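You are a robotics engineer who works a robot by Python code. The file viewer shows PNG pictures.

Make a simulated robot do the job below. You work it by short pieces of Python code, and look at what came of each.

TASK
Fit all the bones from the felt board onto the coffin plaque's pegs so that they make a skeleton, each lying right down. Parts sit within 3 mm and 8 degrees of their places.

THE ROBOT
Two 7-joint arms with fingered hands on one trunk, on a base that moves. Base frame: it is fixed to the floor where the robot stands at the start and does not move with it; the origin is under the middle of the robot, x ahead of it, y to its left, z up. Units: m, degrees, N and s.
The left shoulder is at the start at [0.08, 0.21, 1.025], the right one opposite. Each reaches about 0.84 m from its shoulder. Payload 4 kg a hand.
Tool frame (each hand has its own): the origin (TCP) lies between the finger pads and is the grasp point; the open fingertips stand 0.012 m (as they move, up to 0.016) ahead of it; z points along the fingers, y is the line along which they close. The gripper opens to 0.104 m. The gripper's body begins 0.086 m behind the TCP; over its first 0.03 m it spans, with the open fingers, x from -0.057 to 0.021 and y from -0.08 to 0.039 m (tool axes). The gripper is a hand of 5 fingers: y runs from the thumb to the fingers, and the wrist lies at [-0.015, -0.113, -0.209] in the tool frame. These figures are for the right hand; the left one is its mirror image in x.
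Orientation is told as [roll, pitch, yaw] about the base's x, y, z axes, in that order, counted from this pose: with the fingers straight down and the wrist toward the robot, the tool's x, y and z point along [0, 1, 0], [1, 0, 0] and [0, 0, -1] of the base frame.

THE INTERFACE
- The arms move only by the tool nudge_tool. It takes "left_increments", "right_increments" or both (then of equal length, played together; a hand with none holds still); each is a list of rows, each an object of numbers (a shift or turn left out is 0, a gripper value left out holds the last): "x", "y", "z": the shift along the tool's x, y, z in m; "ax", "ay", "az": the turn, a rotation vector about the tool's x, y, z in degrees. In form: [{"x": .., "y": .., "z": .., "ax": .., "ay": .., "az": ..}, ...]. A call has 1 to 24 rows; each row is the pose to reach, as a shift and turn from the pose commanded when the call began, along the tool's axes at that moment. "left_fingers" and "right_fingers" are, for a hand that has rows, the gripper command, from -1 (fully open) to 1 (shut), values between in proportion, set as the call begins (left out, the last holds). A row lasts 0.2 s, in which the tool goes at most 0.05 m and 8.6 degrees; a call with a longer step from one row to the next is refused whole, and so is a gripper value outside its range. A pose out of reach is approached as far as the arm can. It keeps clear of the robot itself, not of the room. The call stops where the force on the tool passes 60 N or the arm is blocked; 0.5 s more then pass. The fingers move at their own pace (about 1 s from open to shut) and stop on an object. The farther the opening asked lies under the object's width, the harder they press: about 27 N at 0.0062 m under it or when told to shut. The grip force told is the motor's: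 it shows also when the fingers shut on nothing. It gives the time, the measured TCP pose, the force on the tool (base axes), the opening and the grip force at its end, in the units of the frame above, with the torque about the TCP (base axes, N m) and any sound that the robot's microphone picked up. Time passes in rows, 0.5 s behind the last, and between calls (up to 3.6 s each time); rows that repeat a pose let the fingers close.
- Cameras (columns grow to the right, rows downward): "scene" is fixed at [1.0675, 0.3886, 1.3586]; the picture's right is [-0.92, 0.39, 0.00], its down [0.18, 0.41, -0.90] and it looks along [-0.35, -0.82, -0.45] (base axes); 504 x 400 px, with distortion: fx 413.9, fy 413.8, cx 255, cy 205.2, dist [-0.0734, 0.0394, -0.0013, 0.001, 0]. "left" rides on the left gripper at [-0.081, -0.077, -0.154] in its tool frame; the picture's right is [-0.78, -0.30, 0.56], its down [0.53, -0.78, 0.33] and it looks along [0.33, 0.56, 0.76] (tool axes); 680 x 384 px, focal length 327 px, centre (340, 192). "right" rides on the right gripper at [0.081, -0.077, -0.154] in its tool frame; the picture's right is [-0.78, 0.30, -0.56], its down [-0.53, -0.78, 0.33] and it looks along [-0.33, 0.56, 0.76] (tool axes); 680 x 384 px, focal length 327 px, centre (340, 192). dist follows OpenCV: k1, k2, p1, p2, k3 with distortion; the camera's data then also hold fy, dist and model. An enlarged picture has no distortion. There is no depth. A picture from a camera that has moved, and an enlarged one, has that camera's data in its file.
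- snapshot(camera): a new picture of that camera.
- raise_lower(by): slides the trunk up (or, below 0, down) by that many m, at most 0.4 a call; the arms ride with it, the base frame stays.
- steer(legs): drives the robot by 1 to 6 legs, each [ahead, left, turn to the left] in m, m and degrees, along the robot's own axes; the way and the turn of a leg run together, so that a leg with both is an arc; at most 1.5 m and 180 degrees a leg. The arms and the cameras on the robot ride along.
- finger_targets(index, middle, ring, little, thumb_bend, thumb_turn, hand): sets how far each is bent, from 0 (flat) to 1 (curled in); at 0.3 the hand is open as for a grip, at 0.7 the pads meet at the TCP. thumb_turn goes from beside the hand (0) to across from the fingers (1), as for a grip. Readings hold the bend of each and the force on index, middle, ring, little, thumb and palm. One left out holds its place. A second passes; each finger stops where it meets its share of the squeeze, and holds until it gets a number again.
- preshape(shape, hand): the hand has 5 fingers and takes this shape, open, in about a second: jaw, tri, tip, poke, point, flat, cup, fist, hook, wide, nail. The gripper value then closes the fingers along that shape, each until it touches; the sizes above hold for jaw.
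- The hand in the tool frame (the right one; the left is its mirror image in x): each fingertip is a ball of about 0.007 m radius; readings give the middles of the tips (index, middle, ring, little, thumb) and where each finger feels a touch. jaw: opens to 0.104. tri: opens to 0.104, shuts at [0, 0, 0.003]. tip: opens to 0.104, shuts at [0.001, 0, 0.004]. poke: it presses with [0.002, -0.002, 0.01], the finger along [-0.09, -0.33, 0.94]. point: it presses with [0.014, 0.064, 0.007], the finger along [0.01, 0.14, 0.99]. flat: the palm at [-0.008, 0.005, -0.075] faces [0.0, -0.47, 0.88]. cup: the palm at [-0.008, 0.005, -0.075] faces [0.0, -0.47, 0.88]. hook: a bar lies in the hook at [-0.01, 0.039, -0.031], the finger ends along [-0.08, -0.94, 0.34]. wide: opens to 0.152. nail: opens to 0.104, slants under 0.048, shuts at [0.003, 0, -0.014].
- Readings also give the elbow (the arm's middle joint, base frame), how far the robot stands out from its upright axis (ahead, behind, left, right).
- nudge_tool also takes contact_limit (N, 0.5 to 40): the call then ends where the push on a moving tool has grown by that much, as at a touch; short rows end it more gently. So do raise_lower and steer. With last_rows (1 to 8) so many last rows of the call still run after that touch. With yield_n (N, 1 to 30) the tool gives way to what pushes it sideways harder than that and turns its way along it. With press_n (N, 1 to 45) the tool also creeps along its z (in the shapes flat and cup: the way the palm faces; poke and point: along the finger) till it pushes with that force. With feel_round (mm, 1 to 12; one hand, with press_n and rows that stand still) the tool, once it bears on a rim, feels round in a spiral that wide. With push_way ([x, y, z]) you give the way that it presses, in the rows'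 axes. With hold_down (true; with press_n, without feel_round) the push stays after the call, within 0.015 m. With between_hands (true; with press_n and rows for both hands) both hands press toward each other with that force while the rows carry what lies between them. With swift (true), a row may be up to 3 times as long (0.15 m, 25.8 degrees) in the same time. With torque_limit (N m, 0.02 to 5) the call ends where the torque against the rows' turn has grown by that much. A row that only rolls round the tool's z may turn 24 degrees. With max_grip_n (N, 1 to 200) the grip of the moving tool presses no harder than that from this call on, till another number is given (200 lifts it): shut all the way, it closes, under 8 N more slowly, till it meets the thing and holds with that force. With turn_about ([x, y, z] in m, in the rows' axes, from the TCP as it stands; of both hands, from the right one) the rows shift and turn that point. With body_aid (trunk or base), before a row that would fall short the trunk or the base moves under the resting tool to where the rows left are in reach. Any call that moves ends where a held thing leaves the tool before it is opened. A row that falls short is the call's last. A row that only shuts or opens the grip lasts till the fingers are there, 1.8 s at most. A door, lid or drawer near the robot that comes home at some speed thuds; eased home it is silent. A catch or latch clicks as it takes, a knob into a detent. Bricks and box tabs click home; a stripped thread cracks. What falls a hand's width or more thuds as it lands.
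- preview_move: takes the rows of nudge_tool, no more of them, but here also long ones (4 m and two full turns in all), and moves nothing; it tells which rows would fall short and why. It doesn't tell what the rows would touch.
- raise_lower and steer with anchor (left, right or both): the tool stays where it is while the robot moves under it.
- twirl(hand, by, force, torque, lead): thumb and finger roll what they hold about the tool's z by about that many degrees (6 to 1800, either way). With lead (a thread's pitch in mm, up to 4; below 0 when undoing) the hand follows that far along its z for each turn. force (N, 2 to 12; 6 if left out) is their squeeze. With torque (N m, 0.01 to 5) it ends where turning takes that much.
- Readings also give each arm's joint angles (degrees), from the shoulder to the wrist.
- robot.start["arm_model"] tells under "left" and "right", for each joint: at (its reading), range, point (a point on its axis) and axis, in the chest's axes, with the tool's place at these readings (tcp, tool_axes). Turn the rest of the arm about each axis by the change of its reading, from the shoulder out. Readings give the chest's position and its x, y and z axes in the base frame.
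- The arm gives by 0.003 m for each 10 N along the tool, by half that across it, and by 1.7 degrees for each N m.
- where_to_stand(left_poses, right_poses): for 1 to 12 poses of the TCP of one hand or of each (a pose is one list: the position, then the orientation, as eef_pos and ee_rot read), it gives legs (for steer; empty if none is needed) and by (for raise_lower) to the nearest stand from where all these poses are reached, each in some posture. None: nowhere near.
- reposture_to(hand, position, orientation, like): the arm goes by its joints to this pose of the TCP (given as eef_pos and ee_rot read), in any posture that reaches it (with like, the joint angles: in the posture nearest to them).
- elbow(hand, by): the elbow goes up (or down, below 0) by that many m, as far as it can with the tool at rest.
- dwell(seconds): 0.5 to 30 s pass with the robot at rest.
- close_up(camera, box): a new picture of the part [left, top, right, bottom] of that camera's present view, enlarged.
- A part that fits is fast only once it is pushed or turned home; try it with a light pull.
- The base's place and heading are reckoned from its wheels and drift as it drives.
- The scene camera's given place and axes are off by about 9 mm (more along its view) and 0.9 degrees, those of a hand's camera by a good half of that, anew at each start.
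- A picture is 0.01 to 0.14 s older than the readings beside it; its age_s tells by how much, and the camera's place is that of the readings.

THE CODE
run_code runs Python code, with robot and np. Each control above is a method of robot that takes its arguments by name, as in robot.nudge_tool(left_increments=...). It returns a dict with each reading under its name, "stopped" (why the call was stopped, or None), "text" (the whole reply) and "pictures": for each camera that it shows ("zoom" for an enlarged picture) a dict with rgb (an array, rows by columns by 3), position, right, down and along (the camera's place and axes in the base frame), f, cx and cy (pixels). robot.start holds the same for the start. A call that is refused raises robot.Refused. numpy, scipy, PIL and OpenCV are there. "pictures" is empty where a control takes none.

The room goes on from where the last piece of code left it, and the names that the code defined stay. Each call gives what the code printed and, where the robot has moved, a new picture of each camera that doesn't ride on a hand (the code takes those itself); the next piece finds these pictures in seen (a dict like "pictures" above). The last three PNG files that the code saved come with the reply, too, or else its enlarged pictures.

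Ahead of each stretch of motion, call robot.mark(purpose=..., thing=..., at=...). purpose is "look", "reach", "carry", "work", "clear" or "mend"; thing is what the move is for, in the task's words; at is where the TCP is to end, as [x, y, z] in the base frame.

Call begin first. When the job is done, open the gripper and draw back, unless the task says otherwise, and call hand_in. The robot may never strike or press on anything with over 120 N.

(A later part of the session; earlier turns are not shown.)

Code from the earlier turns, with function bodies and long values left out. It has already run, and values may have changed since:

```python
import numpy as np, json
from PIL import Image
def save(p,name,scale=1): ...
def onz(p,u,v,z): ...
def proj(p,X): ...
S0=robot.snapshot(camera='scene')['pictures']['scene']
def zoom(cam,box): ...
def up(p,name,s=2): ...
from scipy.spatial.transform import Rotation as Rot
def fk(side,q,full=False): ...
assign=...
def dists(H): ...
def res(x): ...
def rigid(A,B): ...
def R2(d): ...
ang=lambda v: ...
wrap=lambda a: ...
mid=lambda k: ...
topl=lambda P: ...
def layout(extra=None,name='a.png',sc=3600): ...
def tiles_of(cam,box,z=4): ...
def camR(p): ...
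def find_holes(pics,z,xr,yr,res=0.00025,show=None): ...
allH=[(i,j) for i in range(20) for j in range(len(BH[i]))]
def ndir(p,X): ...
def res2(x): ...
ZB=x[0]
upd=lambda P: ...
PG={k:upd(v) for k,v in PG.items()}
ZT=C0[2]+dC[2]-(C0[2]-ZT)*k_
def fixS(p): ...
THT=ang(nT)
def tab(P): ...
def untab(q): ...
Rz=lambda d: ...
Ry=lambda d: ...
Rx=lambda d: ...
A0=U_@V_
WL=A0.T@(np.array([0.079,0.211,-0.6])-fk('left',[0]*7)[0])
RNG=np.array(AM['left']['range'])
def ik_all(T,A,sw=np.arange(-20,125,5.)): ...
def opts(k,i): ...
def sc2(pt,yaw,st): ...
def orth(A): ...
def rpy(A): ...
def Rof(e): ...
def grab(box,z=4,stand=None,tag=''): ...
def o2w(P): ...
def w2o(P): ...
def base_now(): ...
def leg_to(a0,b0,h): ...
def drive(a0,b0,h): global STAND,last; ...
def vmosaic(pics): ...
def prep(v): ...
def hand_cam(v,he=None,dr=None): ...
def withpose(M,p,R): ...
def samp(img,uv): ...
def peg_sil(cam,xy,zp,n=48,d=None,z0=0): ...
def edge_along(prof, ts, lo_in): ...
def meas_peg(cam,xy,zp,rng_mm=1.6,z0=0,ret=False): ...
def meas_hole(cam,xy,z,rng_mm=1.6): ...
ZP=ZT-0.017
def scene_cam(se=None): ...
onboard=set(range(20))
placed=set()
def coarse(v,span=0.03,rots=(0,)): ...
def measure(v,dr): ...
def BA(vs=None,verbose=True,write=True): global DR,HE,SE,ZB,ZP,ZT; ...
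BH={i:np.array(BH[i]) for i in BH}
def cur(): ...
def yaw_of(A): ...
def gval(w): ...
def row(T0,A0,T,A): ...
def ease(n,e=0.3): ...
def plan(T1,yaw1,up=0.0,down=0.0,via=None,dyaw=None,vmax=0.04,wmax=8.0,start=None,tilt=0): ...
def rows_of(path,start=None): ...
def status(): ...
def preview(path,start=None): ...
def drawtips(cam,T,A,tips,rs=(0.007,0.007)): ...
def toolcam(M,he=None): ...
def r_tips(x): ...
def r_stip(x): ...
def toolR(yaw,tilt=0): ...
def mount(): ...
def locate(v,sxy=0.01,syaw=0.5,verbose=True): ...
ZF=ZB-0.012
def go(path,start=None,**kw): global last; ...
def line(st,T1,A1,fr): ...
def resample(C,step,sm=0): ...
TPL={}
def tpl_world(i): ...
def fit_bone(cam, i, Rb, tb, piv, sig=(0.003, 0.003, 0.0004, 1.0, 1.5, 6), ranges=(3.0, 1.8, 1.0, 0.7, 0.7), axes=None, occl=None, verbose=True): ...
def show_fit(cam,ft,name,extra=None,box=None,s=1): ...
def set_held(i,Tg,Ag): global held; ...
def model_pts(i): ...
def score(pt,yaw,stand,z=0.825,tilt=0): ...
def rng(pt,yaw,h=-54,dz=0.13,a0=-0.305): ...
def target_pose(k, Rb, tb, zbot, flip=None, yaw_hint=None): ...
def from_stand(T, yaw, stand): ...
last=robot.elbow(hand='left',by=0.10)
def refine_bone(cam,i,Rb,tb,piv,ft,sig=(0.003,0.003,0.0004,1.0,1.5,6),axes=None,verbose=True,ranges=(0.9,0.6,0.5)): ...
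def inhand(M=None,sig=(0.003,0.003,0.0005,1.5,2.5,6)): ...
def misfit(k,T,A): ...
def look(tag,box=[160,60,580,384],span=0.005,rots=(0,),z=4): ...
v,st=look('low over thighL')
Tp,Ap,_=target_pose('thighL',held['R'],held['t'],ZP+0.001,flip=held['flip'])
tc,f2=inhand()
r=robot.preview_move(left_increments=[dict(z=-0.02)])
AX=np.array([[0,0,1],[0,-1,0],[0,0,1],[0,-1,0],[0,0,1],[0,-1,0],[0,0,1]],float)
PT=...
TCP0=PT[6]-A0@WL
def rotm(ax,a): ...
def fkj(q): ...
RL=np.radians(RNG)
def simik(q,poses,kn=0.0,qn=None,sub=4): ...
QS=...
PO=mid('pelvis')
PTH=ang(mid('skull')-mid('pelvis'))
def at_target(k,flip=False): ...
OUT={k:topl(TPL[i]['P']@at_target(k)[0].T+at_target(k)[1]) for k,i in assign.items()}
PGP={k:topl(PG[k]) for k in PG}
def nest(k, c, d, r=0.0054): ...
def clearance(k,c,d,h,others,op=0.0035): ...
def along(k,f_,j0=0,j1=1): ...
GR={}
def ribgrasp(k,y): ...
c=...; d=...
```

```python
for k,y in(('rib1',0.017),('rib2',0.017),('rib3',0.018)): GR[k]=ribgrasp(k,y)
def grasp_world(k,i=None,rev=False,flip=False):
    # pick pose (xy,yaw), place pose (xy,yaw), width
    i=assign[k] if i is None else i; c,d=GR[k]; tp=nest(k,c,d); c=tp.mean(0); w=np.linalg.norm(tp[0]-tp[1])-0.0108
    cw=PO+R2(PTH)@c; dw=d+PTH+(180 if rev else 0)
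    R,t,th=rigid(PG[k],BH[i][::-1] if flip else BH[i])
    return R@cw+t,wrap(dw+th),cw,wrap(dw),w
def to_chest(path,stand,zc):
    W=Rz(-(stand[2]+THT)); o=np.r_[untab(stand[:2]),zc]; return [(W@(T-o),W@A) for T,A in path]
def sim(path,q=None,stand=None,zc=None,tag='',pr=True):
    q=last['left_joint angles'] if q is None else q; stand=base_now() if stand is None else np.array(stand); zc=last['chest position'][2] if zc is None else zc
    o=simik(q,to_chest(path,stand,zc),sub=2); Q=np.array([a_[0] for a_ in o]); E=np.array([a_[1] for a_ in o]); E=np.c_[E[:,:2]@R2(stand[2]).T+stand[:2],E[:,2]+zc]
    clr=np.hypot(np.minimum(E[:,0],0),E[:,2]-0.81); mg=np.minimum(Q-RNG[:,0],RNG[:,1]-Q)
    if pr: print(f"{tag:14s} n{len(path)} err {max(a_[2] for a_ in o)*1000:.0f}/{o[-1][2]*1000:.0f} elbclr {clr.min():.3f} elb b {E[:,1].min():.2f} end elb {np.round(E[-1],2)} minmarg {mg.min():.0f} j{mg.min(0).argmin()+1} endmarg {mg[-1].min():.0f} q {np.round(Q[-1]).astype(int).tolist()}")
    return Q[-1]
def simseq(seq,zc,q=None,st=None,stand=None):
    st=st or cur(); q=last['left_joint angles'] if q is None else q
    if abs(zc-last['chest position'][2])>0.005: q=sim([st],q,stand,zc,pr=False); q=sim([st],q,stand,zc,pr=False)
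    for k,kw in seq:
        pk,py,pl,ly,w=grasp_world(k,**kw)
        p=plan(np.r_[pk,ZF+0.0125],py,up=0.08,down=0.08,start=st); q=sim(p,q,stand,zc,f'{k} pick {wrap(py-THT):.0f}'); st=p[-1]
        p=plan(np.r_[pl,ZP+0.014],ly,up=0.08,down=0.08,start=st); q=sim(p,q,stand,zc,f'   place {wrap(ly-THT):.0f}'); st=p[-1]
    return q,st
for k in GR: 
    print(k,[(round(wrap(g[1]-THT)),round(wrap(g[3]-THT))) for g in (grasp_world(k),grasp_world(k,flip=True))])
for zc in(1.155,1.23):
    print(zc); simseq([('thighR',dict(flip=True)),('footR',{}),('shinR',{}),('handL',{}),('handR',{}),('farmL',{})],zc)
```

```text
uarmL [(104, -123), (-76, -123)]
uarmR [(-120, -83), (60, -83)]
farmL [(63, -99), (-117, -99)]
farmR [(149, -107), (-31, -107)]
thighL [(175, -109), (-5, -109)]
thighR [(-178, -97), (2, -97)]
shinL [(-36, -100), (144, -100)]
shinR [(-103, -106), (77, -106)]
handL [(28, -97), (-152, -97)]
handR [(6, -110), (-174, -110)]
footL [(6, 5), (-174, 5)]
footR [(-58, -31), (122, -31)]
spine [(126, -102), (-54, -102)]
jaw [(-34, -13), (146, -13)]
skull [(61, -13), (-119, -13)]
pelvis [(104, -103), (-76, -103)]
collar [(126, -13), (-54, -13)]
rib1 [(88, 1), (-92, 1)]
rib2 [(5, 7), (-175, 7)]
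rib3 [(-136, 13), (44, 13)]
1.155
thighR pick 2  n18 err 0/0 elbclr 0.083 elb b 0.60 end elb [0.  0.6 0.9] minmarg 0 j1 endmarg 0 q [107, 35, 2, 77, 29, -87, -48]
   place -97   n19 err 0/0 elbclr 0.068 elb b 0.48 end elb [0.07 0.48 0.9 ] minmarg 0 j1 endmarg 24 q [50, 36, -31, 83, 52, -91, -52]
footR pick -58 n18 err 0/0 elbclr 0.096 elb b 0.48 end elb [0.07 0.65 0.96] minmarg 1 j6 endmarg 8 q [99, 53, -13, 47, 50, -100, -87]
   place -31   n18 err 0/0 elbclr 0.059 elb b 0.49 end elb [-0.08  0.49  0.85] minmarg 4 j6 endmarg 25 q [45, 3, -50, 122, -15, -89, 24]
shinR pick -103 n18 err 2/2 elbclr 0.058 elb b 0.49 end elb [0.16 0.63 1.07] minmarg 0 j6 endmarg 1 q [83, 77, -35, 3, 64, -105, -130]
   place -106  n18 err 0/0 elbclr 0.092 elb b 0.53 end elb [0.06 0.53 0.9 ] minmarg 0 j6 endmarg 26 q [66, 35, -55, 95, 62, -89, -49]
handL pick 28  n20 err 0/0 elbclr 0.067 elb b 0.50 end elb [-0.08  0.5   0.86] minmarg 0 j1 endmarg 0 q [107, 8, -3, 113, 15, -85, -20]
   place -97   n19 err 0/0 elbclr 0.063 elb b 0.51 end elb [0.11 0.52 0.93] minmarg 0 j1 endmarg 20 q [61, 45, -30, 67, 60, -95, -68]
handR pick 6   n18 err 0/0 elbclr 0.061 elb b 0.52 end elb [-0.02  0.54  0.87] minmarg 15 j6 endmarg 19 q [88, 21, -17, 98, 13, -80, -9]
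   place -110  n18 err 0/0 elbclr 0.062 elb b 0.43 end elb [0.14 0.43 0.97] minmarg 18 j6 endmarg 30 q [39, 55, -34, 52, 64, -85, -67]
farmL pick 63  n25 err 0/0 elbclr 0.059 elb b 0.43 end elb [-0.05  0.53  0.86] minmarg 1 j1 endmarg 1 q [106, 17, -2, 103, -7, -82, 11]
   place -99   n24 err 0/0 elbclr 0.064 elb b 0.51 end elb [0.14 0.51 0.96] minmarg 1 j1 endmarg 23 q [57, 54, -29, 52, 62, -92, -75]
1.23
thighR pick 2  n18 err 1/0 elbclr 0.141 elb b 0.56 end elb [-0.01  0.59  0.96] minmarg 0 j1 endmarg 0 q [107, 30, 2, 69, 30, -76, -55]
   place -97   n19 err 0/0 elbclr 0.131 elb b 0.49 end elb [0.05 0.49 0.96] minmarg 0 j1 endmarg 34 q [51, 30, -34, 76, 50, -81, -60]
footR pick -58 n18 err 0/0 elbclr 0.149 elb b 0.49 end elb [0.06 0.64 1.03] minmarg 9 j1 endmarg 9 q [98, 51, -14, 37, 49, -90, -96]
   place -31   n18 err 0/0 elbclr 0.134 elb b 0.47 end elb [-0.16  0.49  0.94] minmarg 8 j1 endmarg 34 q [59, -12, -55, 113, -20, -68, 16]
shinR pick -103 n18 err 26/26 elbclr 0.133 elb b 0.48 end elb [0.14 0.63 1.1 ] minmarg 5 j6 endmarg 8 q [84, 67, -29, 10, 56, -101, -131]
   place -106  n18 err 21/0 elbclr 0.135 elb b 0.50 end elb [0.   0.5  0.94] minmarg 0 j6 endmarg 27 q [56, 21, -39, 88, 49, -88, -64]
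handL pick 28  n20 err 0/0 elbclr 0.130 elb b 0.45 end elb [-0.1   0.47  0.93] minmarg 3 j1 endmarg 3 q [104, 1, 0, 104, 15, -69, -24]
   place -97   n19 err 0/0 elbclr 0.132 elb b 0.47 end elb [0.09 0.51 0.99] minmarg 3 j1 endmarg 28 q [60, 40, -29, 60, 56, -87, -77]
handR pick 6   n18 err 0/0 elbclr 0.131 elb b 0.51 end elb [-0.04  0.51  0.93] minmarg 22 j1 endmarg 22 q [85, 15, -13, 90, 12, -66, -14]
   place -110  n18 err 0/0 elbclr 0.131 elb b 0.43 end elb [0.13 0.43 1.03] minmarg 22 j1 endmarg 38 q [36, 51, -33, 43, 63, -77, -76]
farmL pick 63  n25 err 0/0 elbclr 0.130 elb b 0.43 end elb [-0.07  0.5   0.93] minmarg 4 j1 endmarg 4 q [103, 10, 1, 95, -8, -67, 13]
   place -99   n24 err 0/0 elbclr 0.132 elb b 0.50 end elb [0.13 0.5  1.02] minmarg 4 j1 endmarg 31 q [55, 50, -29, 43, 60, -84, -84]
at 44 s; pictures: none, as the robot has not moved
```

```python
print('1.225'); q,st=simseq([('thighR',dict(flip=True)),('handL',{}),('farmL',{}),('footR',{}),('shinR',dict(flip=True)),('handR',{}),('rib2',{}),('rib1',{})],1.225)
print('1.14'); q,st=simseq([('footL',{}),('jaw',{}),('skull',{}),('uarmR',dict(flip=True)),('uarmL',dict(rev=True,flip=True)),('collar',dict(flip=True))],1.14,q=q,st=st)
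```

```text
1.225
thighR pick 2  n18 err 1/0 elbclr 0.137 elb b 0.57 end elb [-0.01  0.59  0.96] minmarg 0 j1 endmarg 0 q [107, 30, 2, 69, 30, -76, -54]
   place -97   n19 err 0/0 elbclr 0.126 elb b 0.49 end elb [0.05 0.49 0.96] minmarg 0 j1 endmarg 33 q [51, 30, -34, 76, 50, -82, -60]
handL pick 28  n19 err 0/0 elbclr 0.125 elb b 0.47 end elb [-0.1   0.47  0.92] minmarg 5 j1 endmarg 5 q [102, 1, 3, 105, 15, -70, -24]
   place -97   n19 err 0/0 elbclr 0.126 elb b 0.47 end elb [0.09 0.51 0.98] minmarg 5 j1 endmarg 27 q [59, 40, -27, 60, 55, -88, -77]
farmL pick 63  n23 err 0/0 elbclr 0.126 elb b 0.49 end elb [-0.06  0.5   0.93] minmarg 6 j1 endmarg 6 q [101, 10, 4, 95, -9, -68, 12]
   place -99   n24 err 0/0 elbclr 0.127 elb b 0.49 end elb [0.13 0.49 1.02] minmarg 6 j1 endmarg 29 q [55, 50, -27, 44, 59, -86, -84]
footR pick -58 n16 err 0/0 elbclr 0.189 elb b 0.50 end elb [0.06 0.64 1.02] minmarg 8 j1 endmarg 8 q [99, 51, -16, 37, 51, -91, -95]
   place -31   n18 err 0/0 elbclr 0.129 elb b 0.47 end elb [-0.16  0.49  0.93] minmarg 7 j1 endmarg 34 q [60, -12, -56, 113, -20, -69, 16]
shinR pick 77  n18 err 0/0 elbclr 0.127 elb b 0.49 end elb [0.05 0.55 0.97] minmarg 16 j6 endmarg 26 q [78, 34, -29, 68, -22, -89, 76]
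   place -106  n26 err 254/254 elbclr 0.158 elb b 0.24 end elb [0.1  0.24 1.26] minmarg 0 j7 endmarg 0 q [4, 95, 128, 123, -86, -92, 172]
handR pick 6   n18 err 360/360 elbclr 0.439 elb b 0.28 end elb [0.11 0.71 1.25] minmarg 0 j7 endmarg 0 q [105, 92, 136, 129, -62, -97, 172]
   place -110  n18 err 461/444 elbclr 0.431 elb b 0.28 end elb [0.2  0.44 1.3 ] minmarg 0 j7 endmarg 0 q [48, 102, 143, 84, -101, -60, 172]
rib2 pick 5    n19 err 549/547 elbclr 0.225 elb b 0.35 end elb [0.06 0.66 1.03] minmarg 0 j1 endmarg 0 q [106, 48, 143, 97, -34, -105, 172]
   place 7     n18 err 590/589 elbclr 0.373 elb b 0.69 end elb [0.1  0.71 1.18] minmarg 0 j1 endmarg 0 q [106, 79, 143, 121, -57, -95, 172]
rib1 pick 88   n15 err 590/545 elbclr 0.173 elb b 0.62 end elb [0.03 0.62 0.98] minmarg 0 j1 endmarg 0 q [107, 33, 143, 121, -20, -115, 172]
   place 1     n16 err 627/626 elbclr 0.246 elb b 0.67 end elb [0.07 0.67 1.06] minmarg 0 j1 endmarg 0 q [107, 53, 143, 121, -39, -115, 172]
1.14
footL pick 6   n18 err 646/637 elbclr 0.161 elb b 0.66 end elb [0.07 0.67 0.97] minmarg 0 j1 endmarg 0 q [105, 53, 143, 121, -40, -115, 163]
   place 5     n18 err 640/358 elbclr 0.161 elb b 0.67 end elb [0.07 0.67 0.97] minmarg 0 j6 endmarg 0 q [106, 53, 143, 121, -43, -115, 163]
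jaw pick -34   n18 err 560/519 elbclr 0.110 elb b 0.59 end elb [0.1  0.63 0.96] minmarg 0 j6 endmarg 0 q [96, 51, 129, 109, -55, -115, 146]
   place -13   n21 err 671/668 elbclr 0.153 elb b 0.60 end elb [0.07 0.67 0.96] minmarg 0 j1 endmarg 0 q [107, 51, 136, 114, -60, -115, 146]
skull pick 61  n23 err 671/556 elbclr 0.153 elb b 0.67 end elb [0.07 0.67 0.96] minmarg 0 j1 endmarg 0 q [107, 51, 136, 114, -33, -115, 146]
   place -13   n23 err 673/648 elbclr 0.153 elb b 0.67 end elb [0.07 0.67 0.96] minmarg 0 j1 endmarg 0 q [107, 51, 136, 147, -75, -115, 117]
uarmR pick 60  n14 err 648/632 elbclr 0.153 elb b 0.67 end elb [0.07 0.67 0.96] minmarg 0 j1 endmarg 0 q [107, 51, 136, 147, -35, -115, 172]
   place -83   n21 err 633/615 elbclr 0.153 elb b 0.67 end elb [0.07 0.67 0.96] minmarg 0 j1 endmarg 0 q [107, 51, 136, 147, -75, -90, 63]
uarmL pick 104 n25 err 621/404 elbclr 0.131 elb b 0.44 end elb [0.13 0.44 0.94] minmarg 0 j1 endmarg 5 q [40, 46, -135, 142, 73, -106, -75]
   place 57    n15 err 418/418 elbclr 0.268 elb b 0.28 end elb [0.07 0.28 1.29] minmarg 0 j6 endmarg 4 q [-1, 117, -143, 122, 108, -69, -145]
collar pick -54 n18 err 505/162 elbclr 0.101 elb b 0.22 end elb [-0.15  0.44  0.85] minmarg 1 j7 endmarg 1 q [-106, 11, -143, 117, 50, -113, -93]
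   place -13   n15 err 498/498 elbclr 0.131 elb b 0.42 end elb [-0.13  0.45  0.84] minmarg 1 j1 endmarg 1 q [-106, 6, -143, 144, 50, -113, -39]
at 44 s; pictures: none, as the robot has not moved
```

```python
_plan=plan
def plan(T1,yaw1,start=None,**kw):
    st=start or cur(); kw.setdefault('dyaw',wrap(yaw1-THT)-wrap(yaw_of(st[1])-THT)); return _plan(T1,yaw1,start=st,**kw)
def plan_to(T1,A1,**kw):
    p=plan(T1,yaw_of(A1),**kw); E=Rot.from_matrix(p[-1][1].T@A1).as_rotvec(); n=len(p)
    return [(T,A@Rot.from_rotvec(E*min(1,(j+1)/max(1,n-2))).as_matrix()) for j,(T,A) in enumerate(p)]
def checked(p,start=None,tag=''):
    sim(p,tag=tag); r=robot.preview_move(left_increments=rows_of(p[:24],start))
    if 'every row is in reach' not in r['text']: print(r['text']); raise RuntimeError('short')
    return p
F3=lambda T:[round(float(a_),4) for a_ in w2o(T)]
NAME=dict(thigh='thigh bone',shin='shin bone',foot='foot',hand='hand',farm='forearm bone',uarm='upper arm bone',rib='rib',collar='collar bone',jaw='jaw',skull='skull',pelvis='pelvis',spine='spine')
nm=lambda k:NAME[k.rstrip('LR123')]
def set_job(k,i=None,**kw):
    global job
    i=assign[k] if i is None else i; pk,py,pl,ly,w=grasp_world(k,i,**kw); job=dict(k=k,i=i,pk=pk,py=py,pl=pl,ly=ly,w=w,kw=kw)
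    print('job',k,i,'pick',np.round(tab(pk),3),round(wrap(py-THT)),'place',np.round(tab(pl),3),round(wrap(ly-THT)),'w',round(w*1000,1))
robot.mark(purpose='clear',thing='thigh bone',at=F3(cur()[0]+[0,0,0.07]))
last=robot.nudge_tool(left_increments=[{}],left_fingers=gval(0.027)); status()
last=robot.raise_lower(by=0.07); status(); placed.add('thighL'); done={'thighL':5}
set_job('thighR',flip=True)
robot.mark(purpose='reach',thing='second thigh bone',at=F3(np.r_[job['pk'],ZF+0.0125]))
go(checked(plan(np.r_[job['pk'],ZF+0.042],job['py'],down=0.04)))
v,st=look('over thighR',box=[230,20,680,384]); print(st[1].T@(np.r_[job['pk'],ZF+0.0125]-st[0]))
up(zoom('scene',[170,150,254,216]),'b.png'); save(v['full'],'a.png',1.5)
```

```text
t 45.5 stop None tab [0.265  0.2525 0.833 ] yaw -108.5 rp [0.4, -3.2] F [-0.4, 0.3, 0.3] gap 0.0264 grip 0.0 q [77.6, 57.9, -75.1, 79.1, 90.4, -76.4, -62.7] elb [0.13 0.6  0.99] chest z 1.155
  >> left_mean force: [0.15, 0.05, 0.06]
  >> right_mean force: [0.08, 0.02, 0.05]
  >> left joints allow a turn about the tool's z of: [120.0, -140.0]
t 46.9 stop None tab [0.2649 0.2517 0.9017] yaw -108.5 rp [0.4, -3.2] F [-0.5, 0.2, 0.5] gap 0.0267 grip 0.1 q [77.7, 58.1, -75.5, 79.1, 90.6, -76.1, -62.8] elb [0.13 0.6  1.06] chest z 1.2254
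job thighR 8 pick [0.277 0.818] 2 place [0.252 0.193] -97 w 13.0
               n18 err 0/0 elbclr 0.137 elb b 0.56 end elb [-0.    0.59  0.96] minmarg 0 j1 endmarg 0 q [107, 32, 2, 73, 30, -81, -52]
t 51.4 stop None tab [0.2757 0.8186 0.8525] yaw 2.6 rp [-0.1, -2.1] F [0.1, 0.1, 0.8] gap 0.0267 grip 0.0 q [93.2, 33.7, 24.3, 73.4, 20.3, -84.2, -58.8] elb [0.03 0.57 0.96] chest z 1.2247
  >> left joints allow a turn about the tool's z of: [80.0, -180.0]
locate n 11 rms 0.7 dz mm -0.12 tilt [-0.04 -0.02] vs reading mm [-0.9 -1.2  0.8] -0.02
[0.00061428 0.00103162 0.03148494]
at 51 s; pictures: scene, b.png, a.png
```

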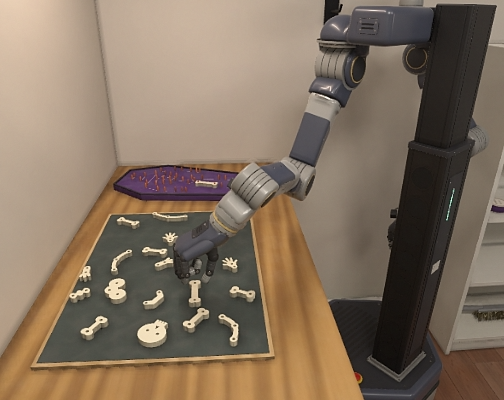

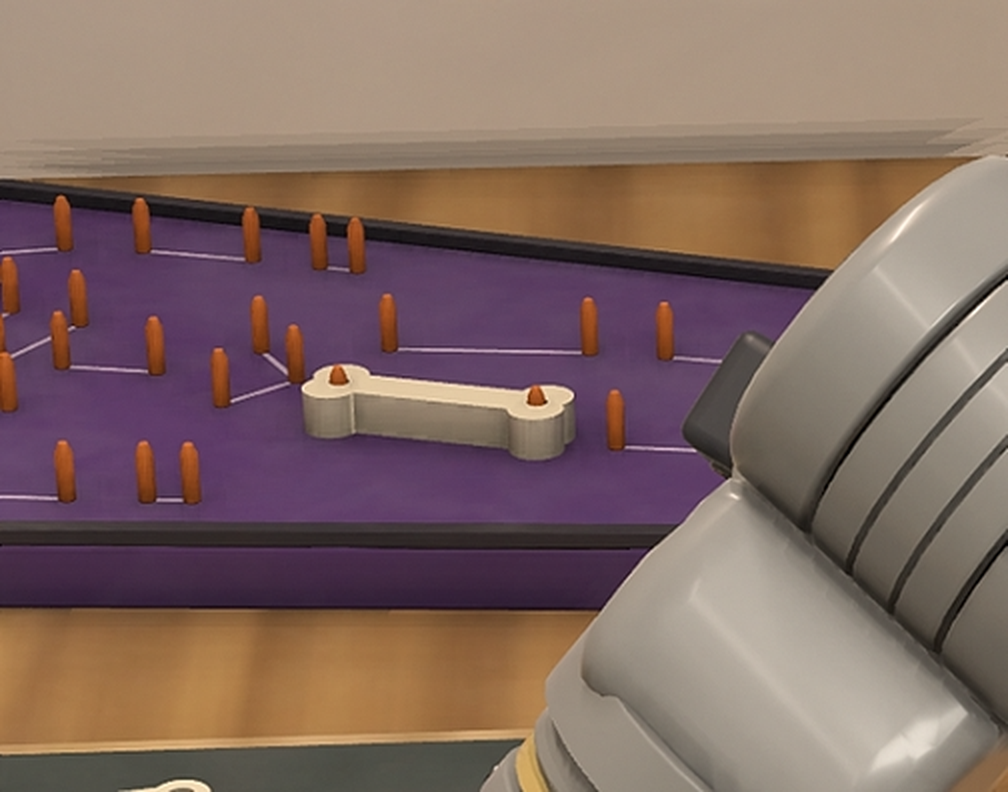

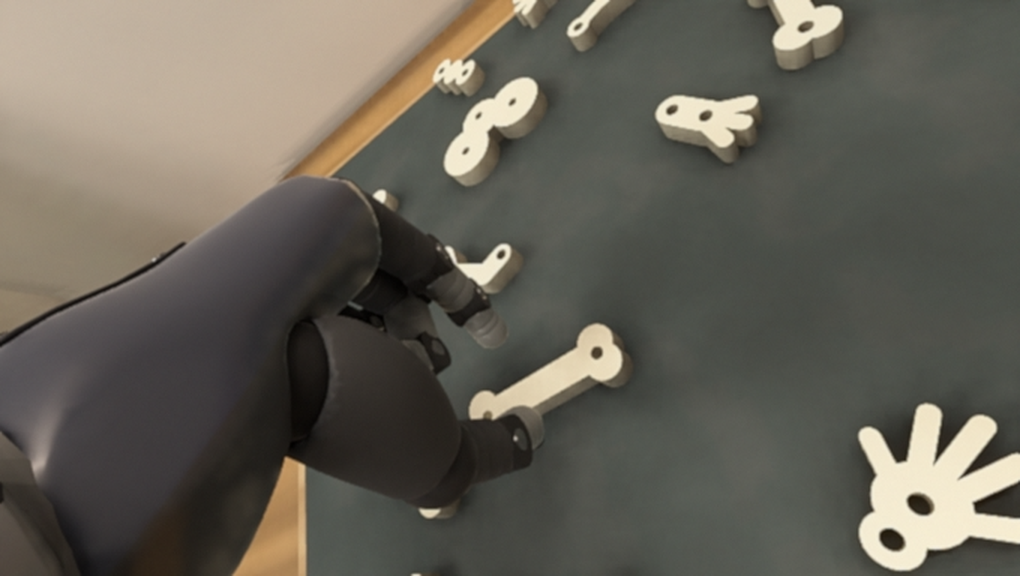

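```python
ZF=ZB-0.012
def pick(st,zg=0.0128,grip=8):
    global last
    Tg=np.r_[job['pk'],ZF+zg]; Ag=toolR(job['py'])
    go(line(st,Tg,Ag,[(.6,.2),(1,.55),(1,.85),(1,1)]),start=st)
    last=robot.nudge_tool(left_increments=[{}],left_fingers=1,max_grip_n=grip); status()
    set_held(job['i'],Tg,Ag); held['box']=job.get('box',[280,185,420,300])
    if abs(last['left_finger_gap']-(job['w']-0.0028))>0.004: raise RuntimeError('odd gap')
    tc,f=inhand(); return tc,f
def carry(zh=0.007,up=0.07,down=0.06):
    Tp,Ap,fl=target_pose(job['k'],held['R'],held['t'],ZT+zh,flip=job['kw'].get('flip',False)); held['flip']=fl
    robot.mark(purpose='carry',thing=nm(job['k'])+' to its pegs',at=F3(Tp-[0,0,zh+0.016]))
    go(checked(plan_to(Tp,Ap,up=up,down=down)))
def survey(box=[160,20,640,384],span=0.005,rots=(0,),sig=(0.003,0.003,0.0005,1.5,2.5,6)):
    v,st=look('over '+job['k']+' pegs',box=box,span=span,rots=rots); tc,f=inhand(sig=sig); misfit(job['k'],*st)
    cam=withpose(tc,*v['cam']); ex=[(peg_sil(cam,q,ZP)[0],(255,255,0)) for k in PG for q in PG[k] if np.linalg.norm(q-st[0][:2])<0.07]
    show_fit(tc,f,'a.png',extra=ex); return v,st
def scene_at(P,name='b.png',w=84):
    c=proj(fixS2(S0),P); x0=np.clip(c[0]-w/2,0,504-w); y0=np.clip(c[1]-w*0.4,0,400-w*0.79); z=zoom('scene',[x0,y0,x0+w,y0+w*0.79]); up(z,name); return z
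def fixS2(p): return withpose(p,*scene_cam())
tc,f=pick(st); carry(); v,st=survey(); z=scene_at(st[0])
```

```text
t 52.5 stop None tab [0.2768 0.8182 0.8217] yaw 2.2 rp [-0.1, -2.2] F [0.7, 0.9, -0.1] gap 0.0267 grip 0.0 q [93.2, 32.5, 24.6, 69.4, 21.1, -79.9, -61.5] elb [0.03 0.56 0.96] chest z 1.2247
  >> left joints allow a turn about the tool's z of: [70.0, -170.0]
t 54.0 stop None tab [0.2772 0.818  0.8237] yaw 2.2 rp [-0.1, -2.2] F [0.0, 0.2, 0.5] gap 0.0091 grip 7.8 q [93.2, 32.6, 24.6, 69.1, 21.1, -79.7, -61.5] elb [0.03 0.57 0.96] chest z 1.2247
  >> left_mean force: [-0.06, 0.06, 0.12]
  >> left_touch: [[-0.0004, 0.0053, 0.0039], -, -, -, [-0.0003, -0.0072, 0.0027]]
  >> right_mean force: [0.22, -0.16, 0.08]
  >> left joints allow a turn about the tool's z of: [70.0, -170.0]
refit 8 n 210 good 202 [67 69 24 42] rms 0.072 d mm [ 1.2  -1.92  0.58] deg [0.9  0.08 1.74] off [-0.03  0.03]
               n19 err 0/0 elbclr 0.123 elb b 0.45 end elb [0.03 0.45 0.95] minmarg 10 j6 endmarg 26 q [37, 28, -12, 80, 42, -89, -61]
t 56.0 stop stopped in row 8 (left hand): the held thing left the tool; the commanded pose is now the measured one tab [0.2682 0.6315 0.8925] yaw -27.2 rp [0.3, -2.2] F [0.1, 0.3, -0.6] gap 0.0003 grip 3.1 q [78.9, 21.2, 18.6, 98.7, 30.6, -102.4, -60.1] elb [-0.01  0.51  0.94] chest z 1.225
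  >> left joints allow a turn about the tool's z of: [50.0, -250.0]
  >> stopped in row 8 (left hand): the held thing left the tool; the commanded pose is now the measured one
locate n 10 rms 0.35 dz mm -0.49 tilt [-0.02 -0.08] vs reading mm [ 0.9 -1.5  1.2] -0.04
refit 8 n 9 good 9 [2 5 0 2] rms 0.1 d mm [-1.31  0.76 -0.  ] deg [-0.14  0.46  1.53] off [0.01 0.  ]
hole-peg mm (a,b) [[3.14, 464.36], [32.68, 406.62]] above tips [45.5 44.6]
at 56 s; pictures: scene, a.png, b.png
```

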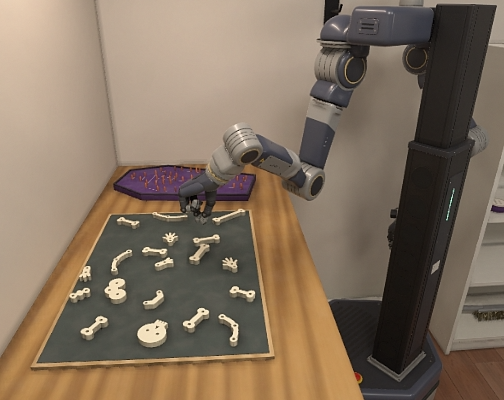

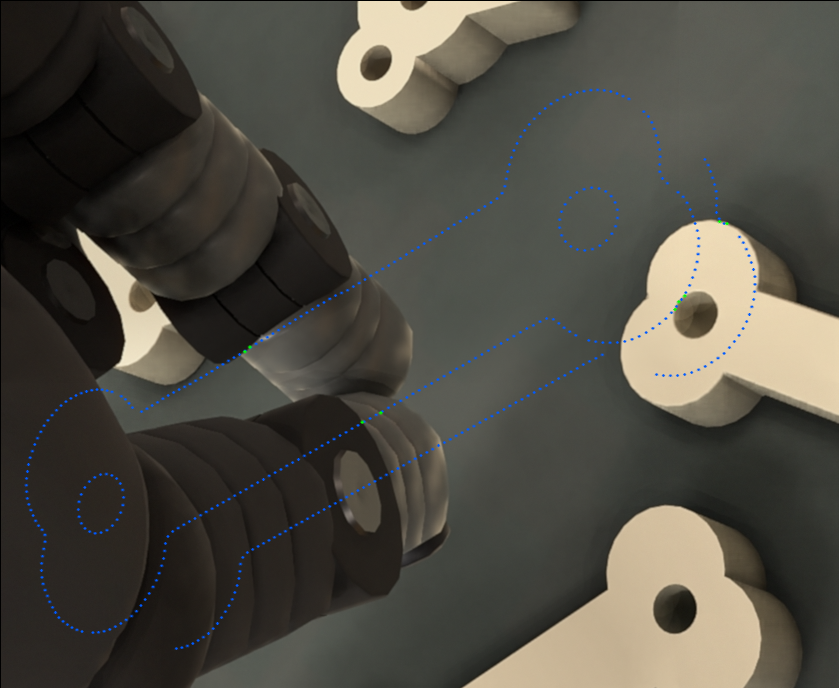

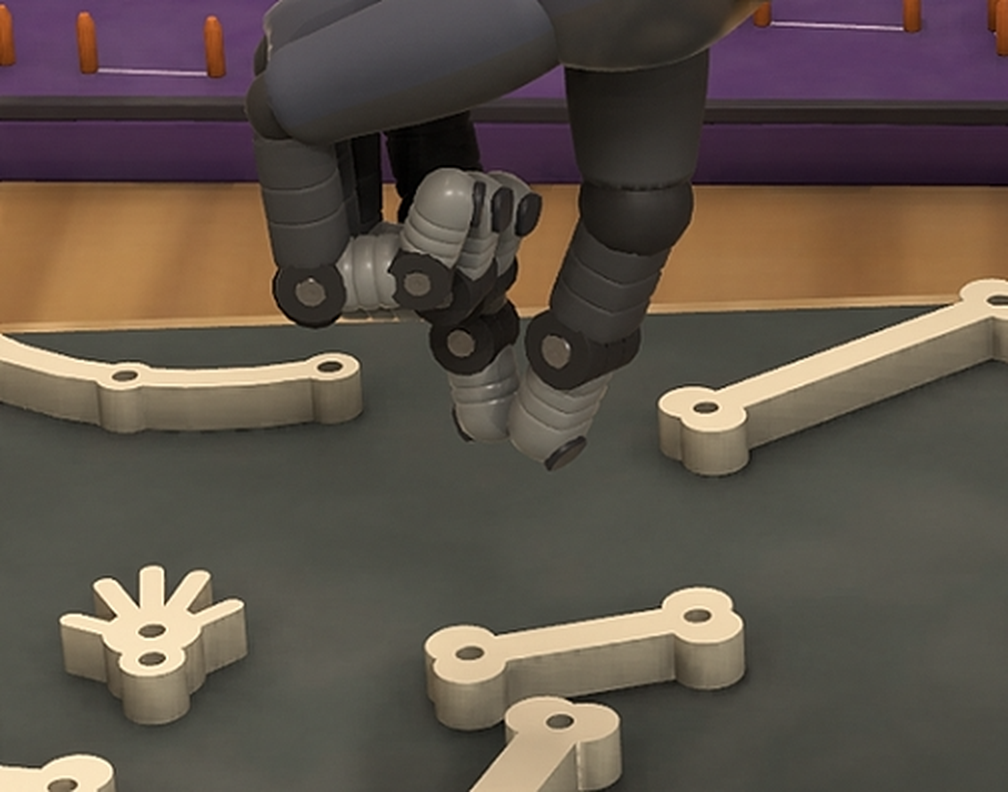

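```python
def scene_board(box=None):
    pics=[zoom('scene',[x0,y0,x0+84,y0+66]) for y0 in (200,250,300) for x0 in (60,124,188)] if box is None else [zoom('scene',box)]
    return withpose(vmosaic(pics),*scene_cam())
cb=scene_board()
Hs=find_holes([cb],ZB,(0.65,1.2),(-0.75,-0.1))
Hm=np.array([BH[i][j] for i,j in allH if i in onboard]); D=np.linalg.norm(Hs[:,None,:2]-Hm[None],axis=2)
print('unmatched',np.round(Hs[D.min(1)>0.001,:2],4),'missing',[(i,j) for (i,j),d_ in zip([a_ for a_ in allH if a_[0] in onboard],D.min(0)) if d_>0.001])
up(zoom('scene',[160,215,244,281]),'a.png')
```

```text
unmatched [[ 0.8675 -0.4288]] missing []
at 56 s; pictures: a.png
```

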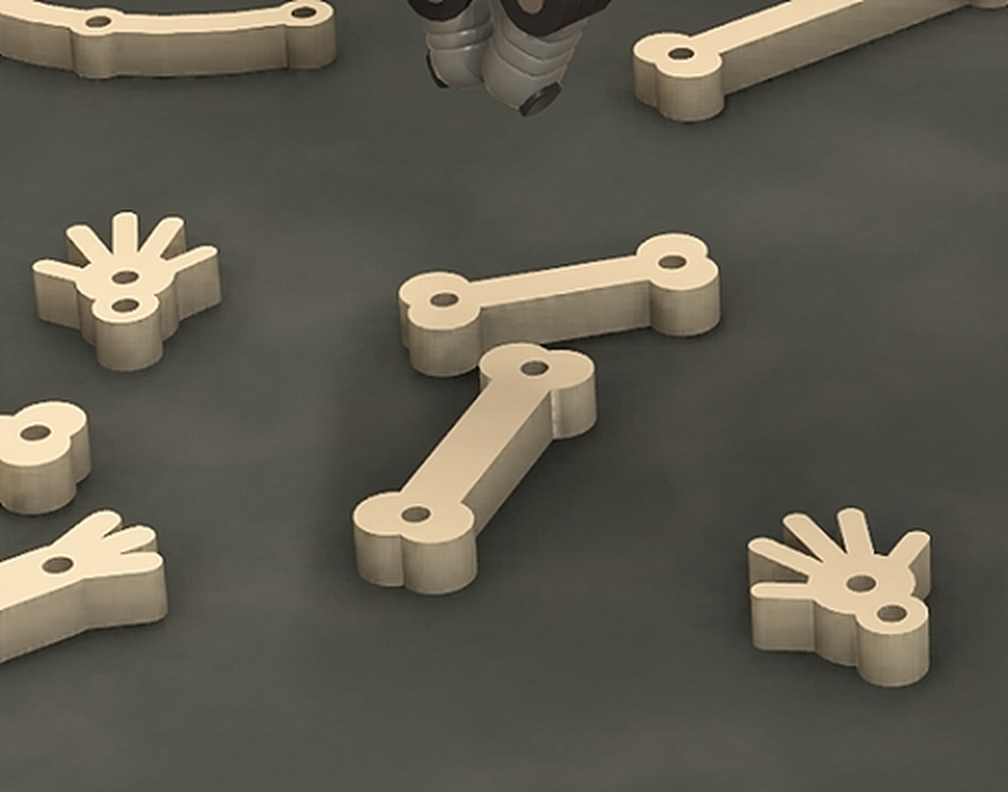

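```python
za=withpose(zoom('scene',[160,215,244,281]),*scene_cam())
def relocate(i,cam,uvs,s=2):
    H=np.array([onz(cam,(u+.5)/s-.5,(v_+.5)/s-.5,ZB)[:2] for u,v_ in uvs]); R,t,_=rigid(TPL[i]['H'],H); Rb=np.eye(3); Rb[:2,:2]=R; tb=np.r_[t,ZB]
    sg=(.003,.003,.00002,.02,.02,6); f=fit_bone(cam,i,Rb,tb,tb,sig=sg)
    BH[i]=(np.c_[TPL[i]['H'],np.zeros(len(H))]@f['R'].T+f['t'])[:,:2]; onboard.add(i); print(np.round(tab(BH[i]),4))
relocate(8,za,[(415,514),(534,368)])
set_job('thighR',flip=False); 
if abs(wrap(job['py']-THT))>90: set_job('thighR',flip=True)
def pick(st,grip=6,lim=1.5):
    global last
    Tg=np.r_[job['pk'],ZF+0.0122]; Ag=toolR(job['py']); hgt=st[0][2]-Tg[2]
    fr=[(.7,.2),(1,.55),(1,1-0.005/hgt),(1,1-0.002/hgt),(1,1-0.0005/hgt),(1,1+0.0007/hgt),(1,1+0.0017/hgt)]
    go(line(st,Tg,Ag,fr),start=st,contact_limit=lim); print(last['left_finger forces'])
    last=robot.nudge_tool(left_increments=[{}],left_fingers=1,max_grip_n=grip); status()
    set_held(job['i'],Tg,Ag); held['box']=job.get('box',[280,185,420,300])
    tc,f=inhand(); show_fit(tc,f,'a.png'); return tc,f
robot.mark(purpose='mend',thing='dropped thigh bone',at=F3(np.r_[job['pk'],ZF+0.0122]))
go(checked(plan(np.r_[job['pk'],ZF+0.04],job['py'],down=0.015,vmax=0.015)),left_fingers=gval(0.027))
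v,st=look('over thighR',box=[230,20,680,384]); print(st[1].T@(np.r_[job['pk'],ZF+0.0125]-st[0]),last['left_finger_gap'])
tc,f=pick(st); z=scene_at(cur()[0])
```

```text
fit 8 n 327 good 313 rms 0.115 d mm [-0.07 -0.03 -0.  ] deg [ 0.   -0.    0.09] off [0.   0.03]
[[0.2839 0.6913]
 [0.262  0.6375]]
job thighR 8 pick [0.273 0.664] -22 place [0.252 0.193] -97 w 13.0
               n5 err 0/0 elbclr 0.127 elb b 0.51 end elb [-0.01  0.51  0.94] minmarg 14 j6 endmarg 21 q [81, 20, 20, 91, 29, -94, -64]
t 57.5 stop None tab [0.275  0.6631 0.8519] yaw -21.7 rp [0.1, -2.0] F [0.3, 0.1, -0.5] gap 0.0275 grip 0.0 q [80.7, 20.1, 20.4, 91.0, 29.2, -94.0, -63.3] elb [-0.01  0.51  0.94] chest z 1.2247
  >> left joints allow a turn about the tool's z of: [150.0, -240.0]
locate n 8 rms 0.49 dz mm -1.62 tilt [ 0.03 -0.1 ] vs reading mm [-1.  -1.  -0.5] -0.12
[ 0.00178728 -0.00335614  0.02916507] 0.0275
t 60.0 stop stopped in row 7 (left hand): the force on the tool changed by as much as was asked; the commanded pose now lies on the row's line, as far along as the tool got tab [0.2728 0.6664 0.8214] yaw -22.3 rp [0.1, -1.9] F [-0.9, -0.2, 2.0] gap 0.0278 grip 0.2 q [81.0, 18.5, 20.9, 87.0, 29.8, -89.9, -67.0] elb [-0.02  0.51  0.93] chest z 1.2247
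  >> left_touch: [-, -, -, -, [-0.0047, -0.0255, 0.0118]]
  >> left joints allow a turn about the tool's z of: [150.0, -240.0]
  >> stopped in row 7 (left hand): the force on the tool changed by as much as was asked; the commanded pose now lies on the row's line, as far along as the tool got
[0.1, 0.0, 0.1, 0.1, 1.9, 0.0]
t 62.1 stop None tab [0.2724 0.6667 0.8216] yaw -22.3 rp [0.1, -2.0] F [-0.7, 0.7, 2.3] gap 0.0077 grip 6.0 q [81.1, 18.5, 20.9, 87.0, 29.9, -89.9, -67.1] elb [-0.02  0.51  0.93] chest z 1.2246
  >> left_mean force: [-0.5, 0.34, 1.74]
  >> left_touch: [[-0.0011, 0.0057, 0.0039], -, -, -, [-0.0009, -0.0091, 0.0056]]
  >> right_mean force: [-0.17, -0.26, -0.14]
  >> left joints allow a turn about the tool's z of: [150.0, -240.0]
refit 8 n 217 good 213 [75 73 24 41] rms 0.052 d mm [-1.01 -0.71  0.33] deg [ 0.25 -0.15  0.58] off [-0.01  0.04]
at 62 s; pictures: scene, a.png, b.png
```

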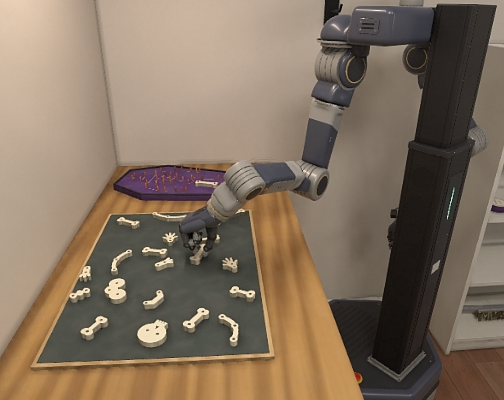

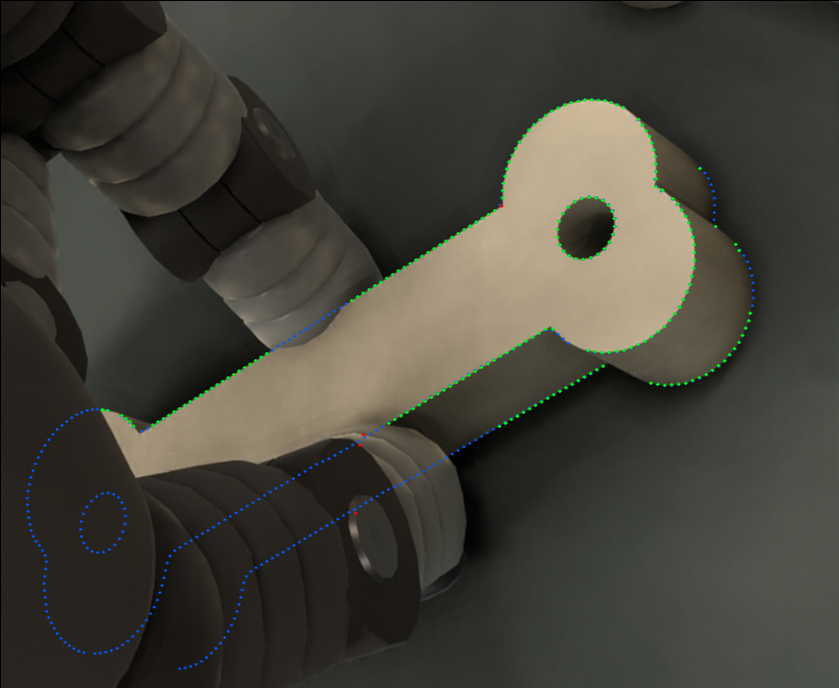

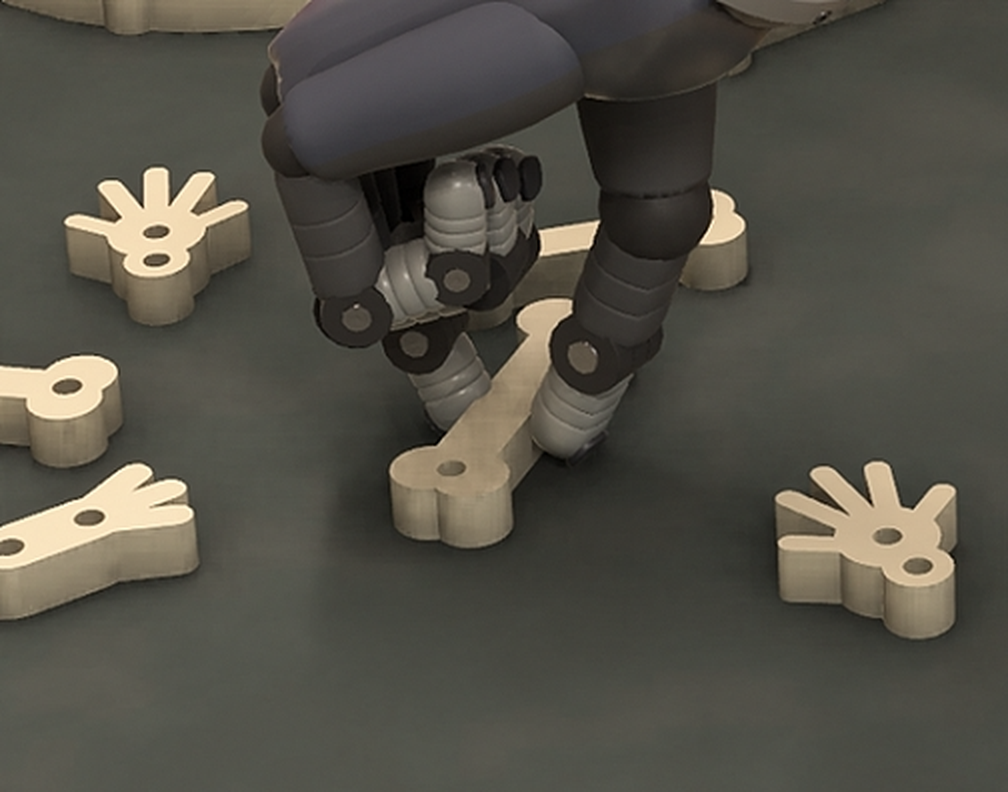

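```python
print(last['text'])
tc2,f=inhand(sig=(0.003,0.003,0.003,0.3,0.3,6))
im=drawtips(tc2,np.zeros(3),np.eye(3),np.array(last['left_fingertips'])); Image.fromarray(im).save('a.png')
v2,st2=look('gripped',box=[230,20,680,384]); print(st2[0][2]-ZF)
```

```text
clock: 62.1
left_eef_pos: [0.8534, -0.4403, 0.8216]
left_ee_rot: [0.1, -2.0, -40.7]
left_ft_force: [-0.7, 0.7, 2.3]
left_mean force: [-0.5, 0.34, 1.74]
left_torque: [0.0, 0.02, -0.01]
left_finger_gap: 0.0077
left_grasp_force: 6.0
left_shape: tip
left_bend: [0.66, 0.99, 1.0, 1.0, 0.67, 1.0]
left_finger forces: [6.0, 0.0, 0.1, 0.0, 8.3, 0.0]
left_fingertips: [[-0.0007, 0.0112, 0.0043], [0.0091, -0.0025, -0.0556], [0.0253, -0.0053, -0.0638], [0.0361, -0.0066, -0.0693], [-0.0005, -0.011, 0.0035]]
left_touch: [[-0.0011, 0.0057, 0.0039], -, -, -, [-0.0009, -0.0091, 0.0056]]
left_joint angles: [81.1, 18.5, 20.9, 87.0, 29.9, -89.9, -67.1]
left_elbow: [0.5249, -0.4999, 0.9344]
right_eef_pos: [-0.0204, -0.6504, 0.5073]
right_ee_rot: [-7.5, 26.2, -80.0]
right_ft_force: [0.0, -0.5, 0.6]
right_mean force: [-0.17, -0.26, -0.14]
right_torque: [0.02, 0.01, -0.02]
right_finger_gap: 0.1037
right_grasp_force: 0.0
right_shape: jaw
right_bend: [0.3, 0.3, 0.3, 0.3, 0.3, 0.97]
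right_finger forces: [0.0, 0.0, 0.1, 0.0, 0.1, 0.0]
right_fingertips: [[0.0054, 0.058, 0.0033], [-0.0113, 0.0593, 0.0043], [-0.0281, 0.059, -0.0005], [-0.0433, 0.057, -0.0192], [-0.0003, -0.0589, 0.0026]]
right_joint angles: [-4.9, -34.9, 12.5, 65.2, 1.3, -20.4, -1.4]
right_elbow: [-0.0192, -0.4662, 0.9897]
left joints allow a turn about the tool's z of: [150.0, -240.0]
trunk travel left (down, up): [-0.6, 0.24]
robot x, y, heading: [0.2265, -0.4995, -71.3]
stands out: [0.27, 0.27, 0.677, 0.341]
chest position: [0.2252, -0.497, 1.2246]
chest axes: [[0.3168, -0.9485, 0.0], [0.9485, 0.3168, -0.0001], [0.0001, 0.0001, 1.0]]
refit 8 n 224 good 222 [75 73 24 50] rms 0.055 d mm [-0.79 -0.47  0.82] deg [0.12 0.04 0.48] off [0.02 0.03]
locate n 4 rms 0.23 dz mm 0.95 tilt [-0.01 -0.02] vs reading mm [-0.2 -0.8  0.5] 0.01
0.012508837434761277
at 62 s; pictures: a.png
```

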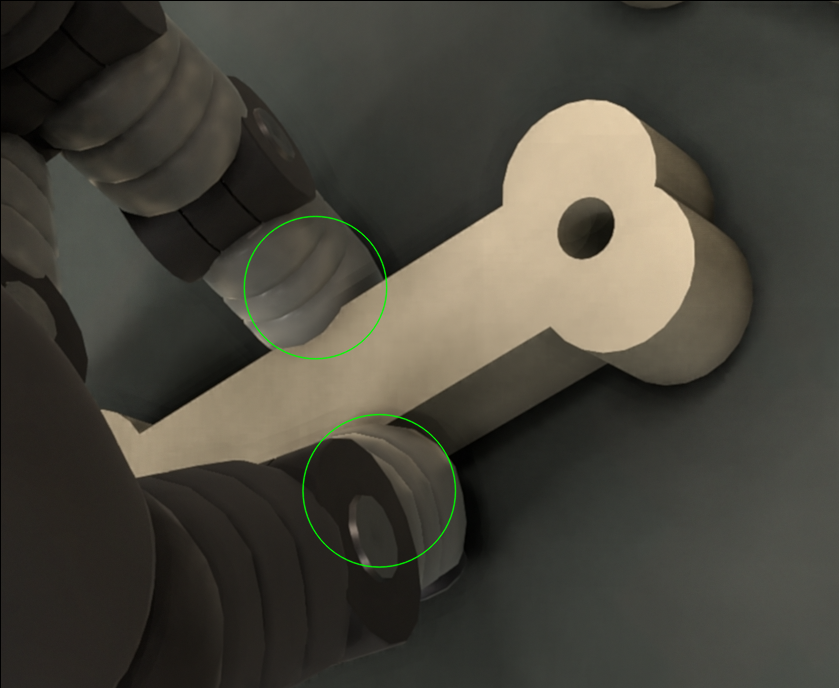

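```python
def carry(zh=0.007,up=0.055,down=0.045,vmax=0.035):
    Tp,Ap,fl=target_pose(job['k'],held['R'],held['t'],ZT+zh,flip=job['kw'].get('flip',False)); held['flip']=fl
    robot.mark(purpose='carry',thing=nm(job['k'])+' to its pegs',at=F3(Tp-[0,0,zh+0.016]))
    T0,A0_=cur(); s1=(T0+[0,0,0.012],A0_)
    p=[(T0+[0,0,0.004],A0_),s1]+plan_to(Tp,Ap,up=up-0.012,down=down,start=s1,vmax=vmax)
    go(checked(p))
    if last['stopped']: raise RuntimeError('stopped')
SG=(0.003,0.003,0.0012,1.5,2.5,6)
carry(); v,st=survey(sig=SG); z=scene_at(st[0])
```

```text
n20 err 0/0 elbclr 0.123 elb b 0.44 end elb [0.03 0.45 0.95] minmarg 13 j6 endmarg 25 q [36, 29, -11, 79, 41, -90, -62]
t 67.2 stop None tab [0.2519 0.1919 0.8563] yaw -96.1 rp [-0.4, -2.0] F [0.5, 1.3, 0.1] gap 0.0061 grip 5.8 q [35.1, 28.7, -8.9, 79.1, 40.5, -91.2, -62.7] elb [0.03 0.44 0.95] chest z 1.2245
  >> left_touch: [[-0.0005, 0.006, 0.0035], -, -, -, [0.0, -0.007, 0.0044]]
  >> left joints allow a turn about the tool's z of: [130.0, -240.0]
locate n 14 rms 0.64 dz mm 0.01 tilt [0.01 0.01] vs reading mm [ 0.3 -0.5 -0.6] -0.05
refit 8 n 216 good 214 [74 52 24 64] rms 0.049 d mm [-0.75 -0.56  0.87] deg [-0.15 -0.04  0.52] off [-0.    0.03]
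hole-peg mm (a,b) [[-0.26, -1.33], [-0.46, -1.4]] above tips [6.6 6.9]
at 67 s; pictures: scene, a.png, b.png
```

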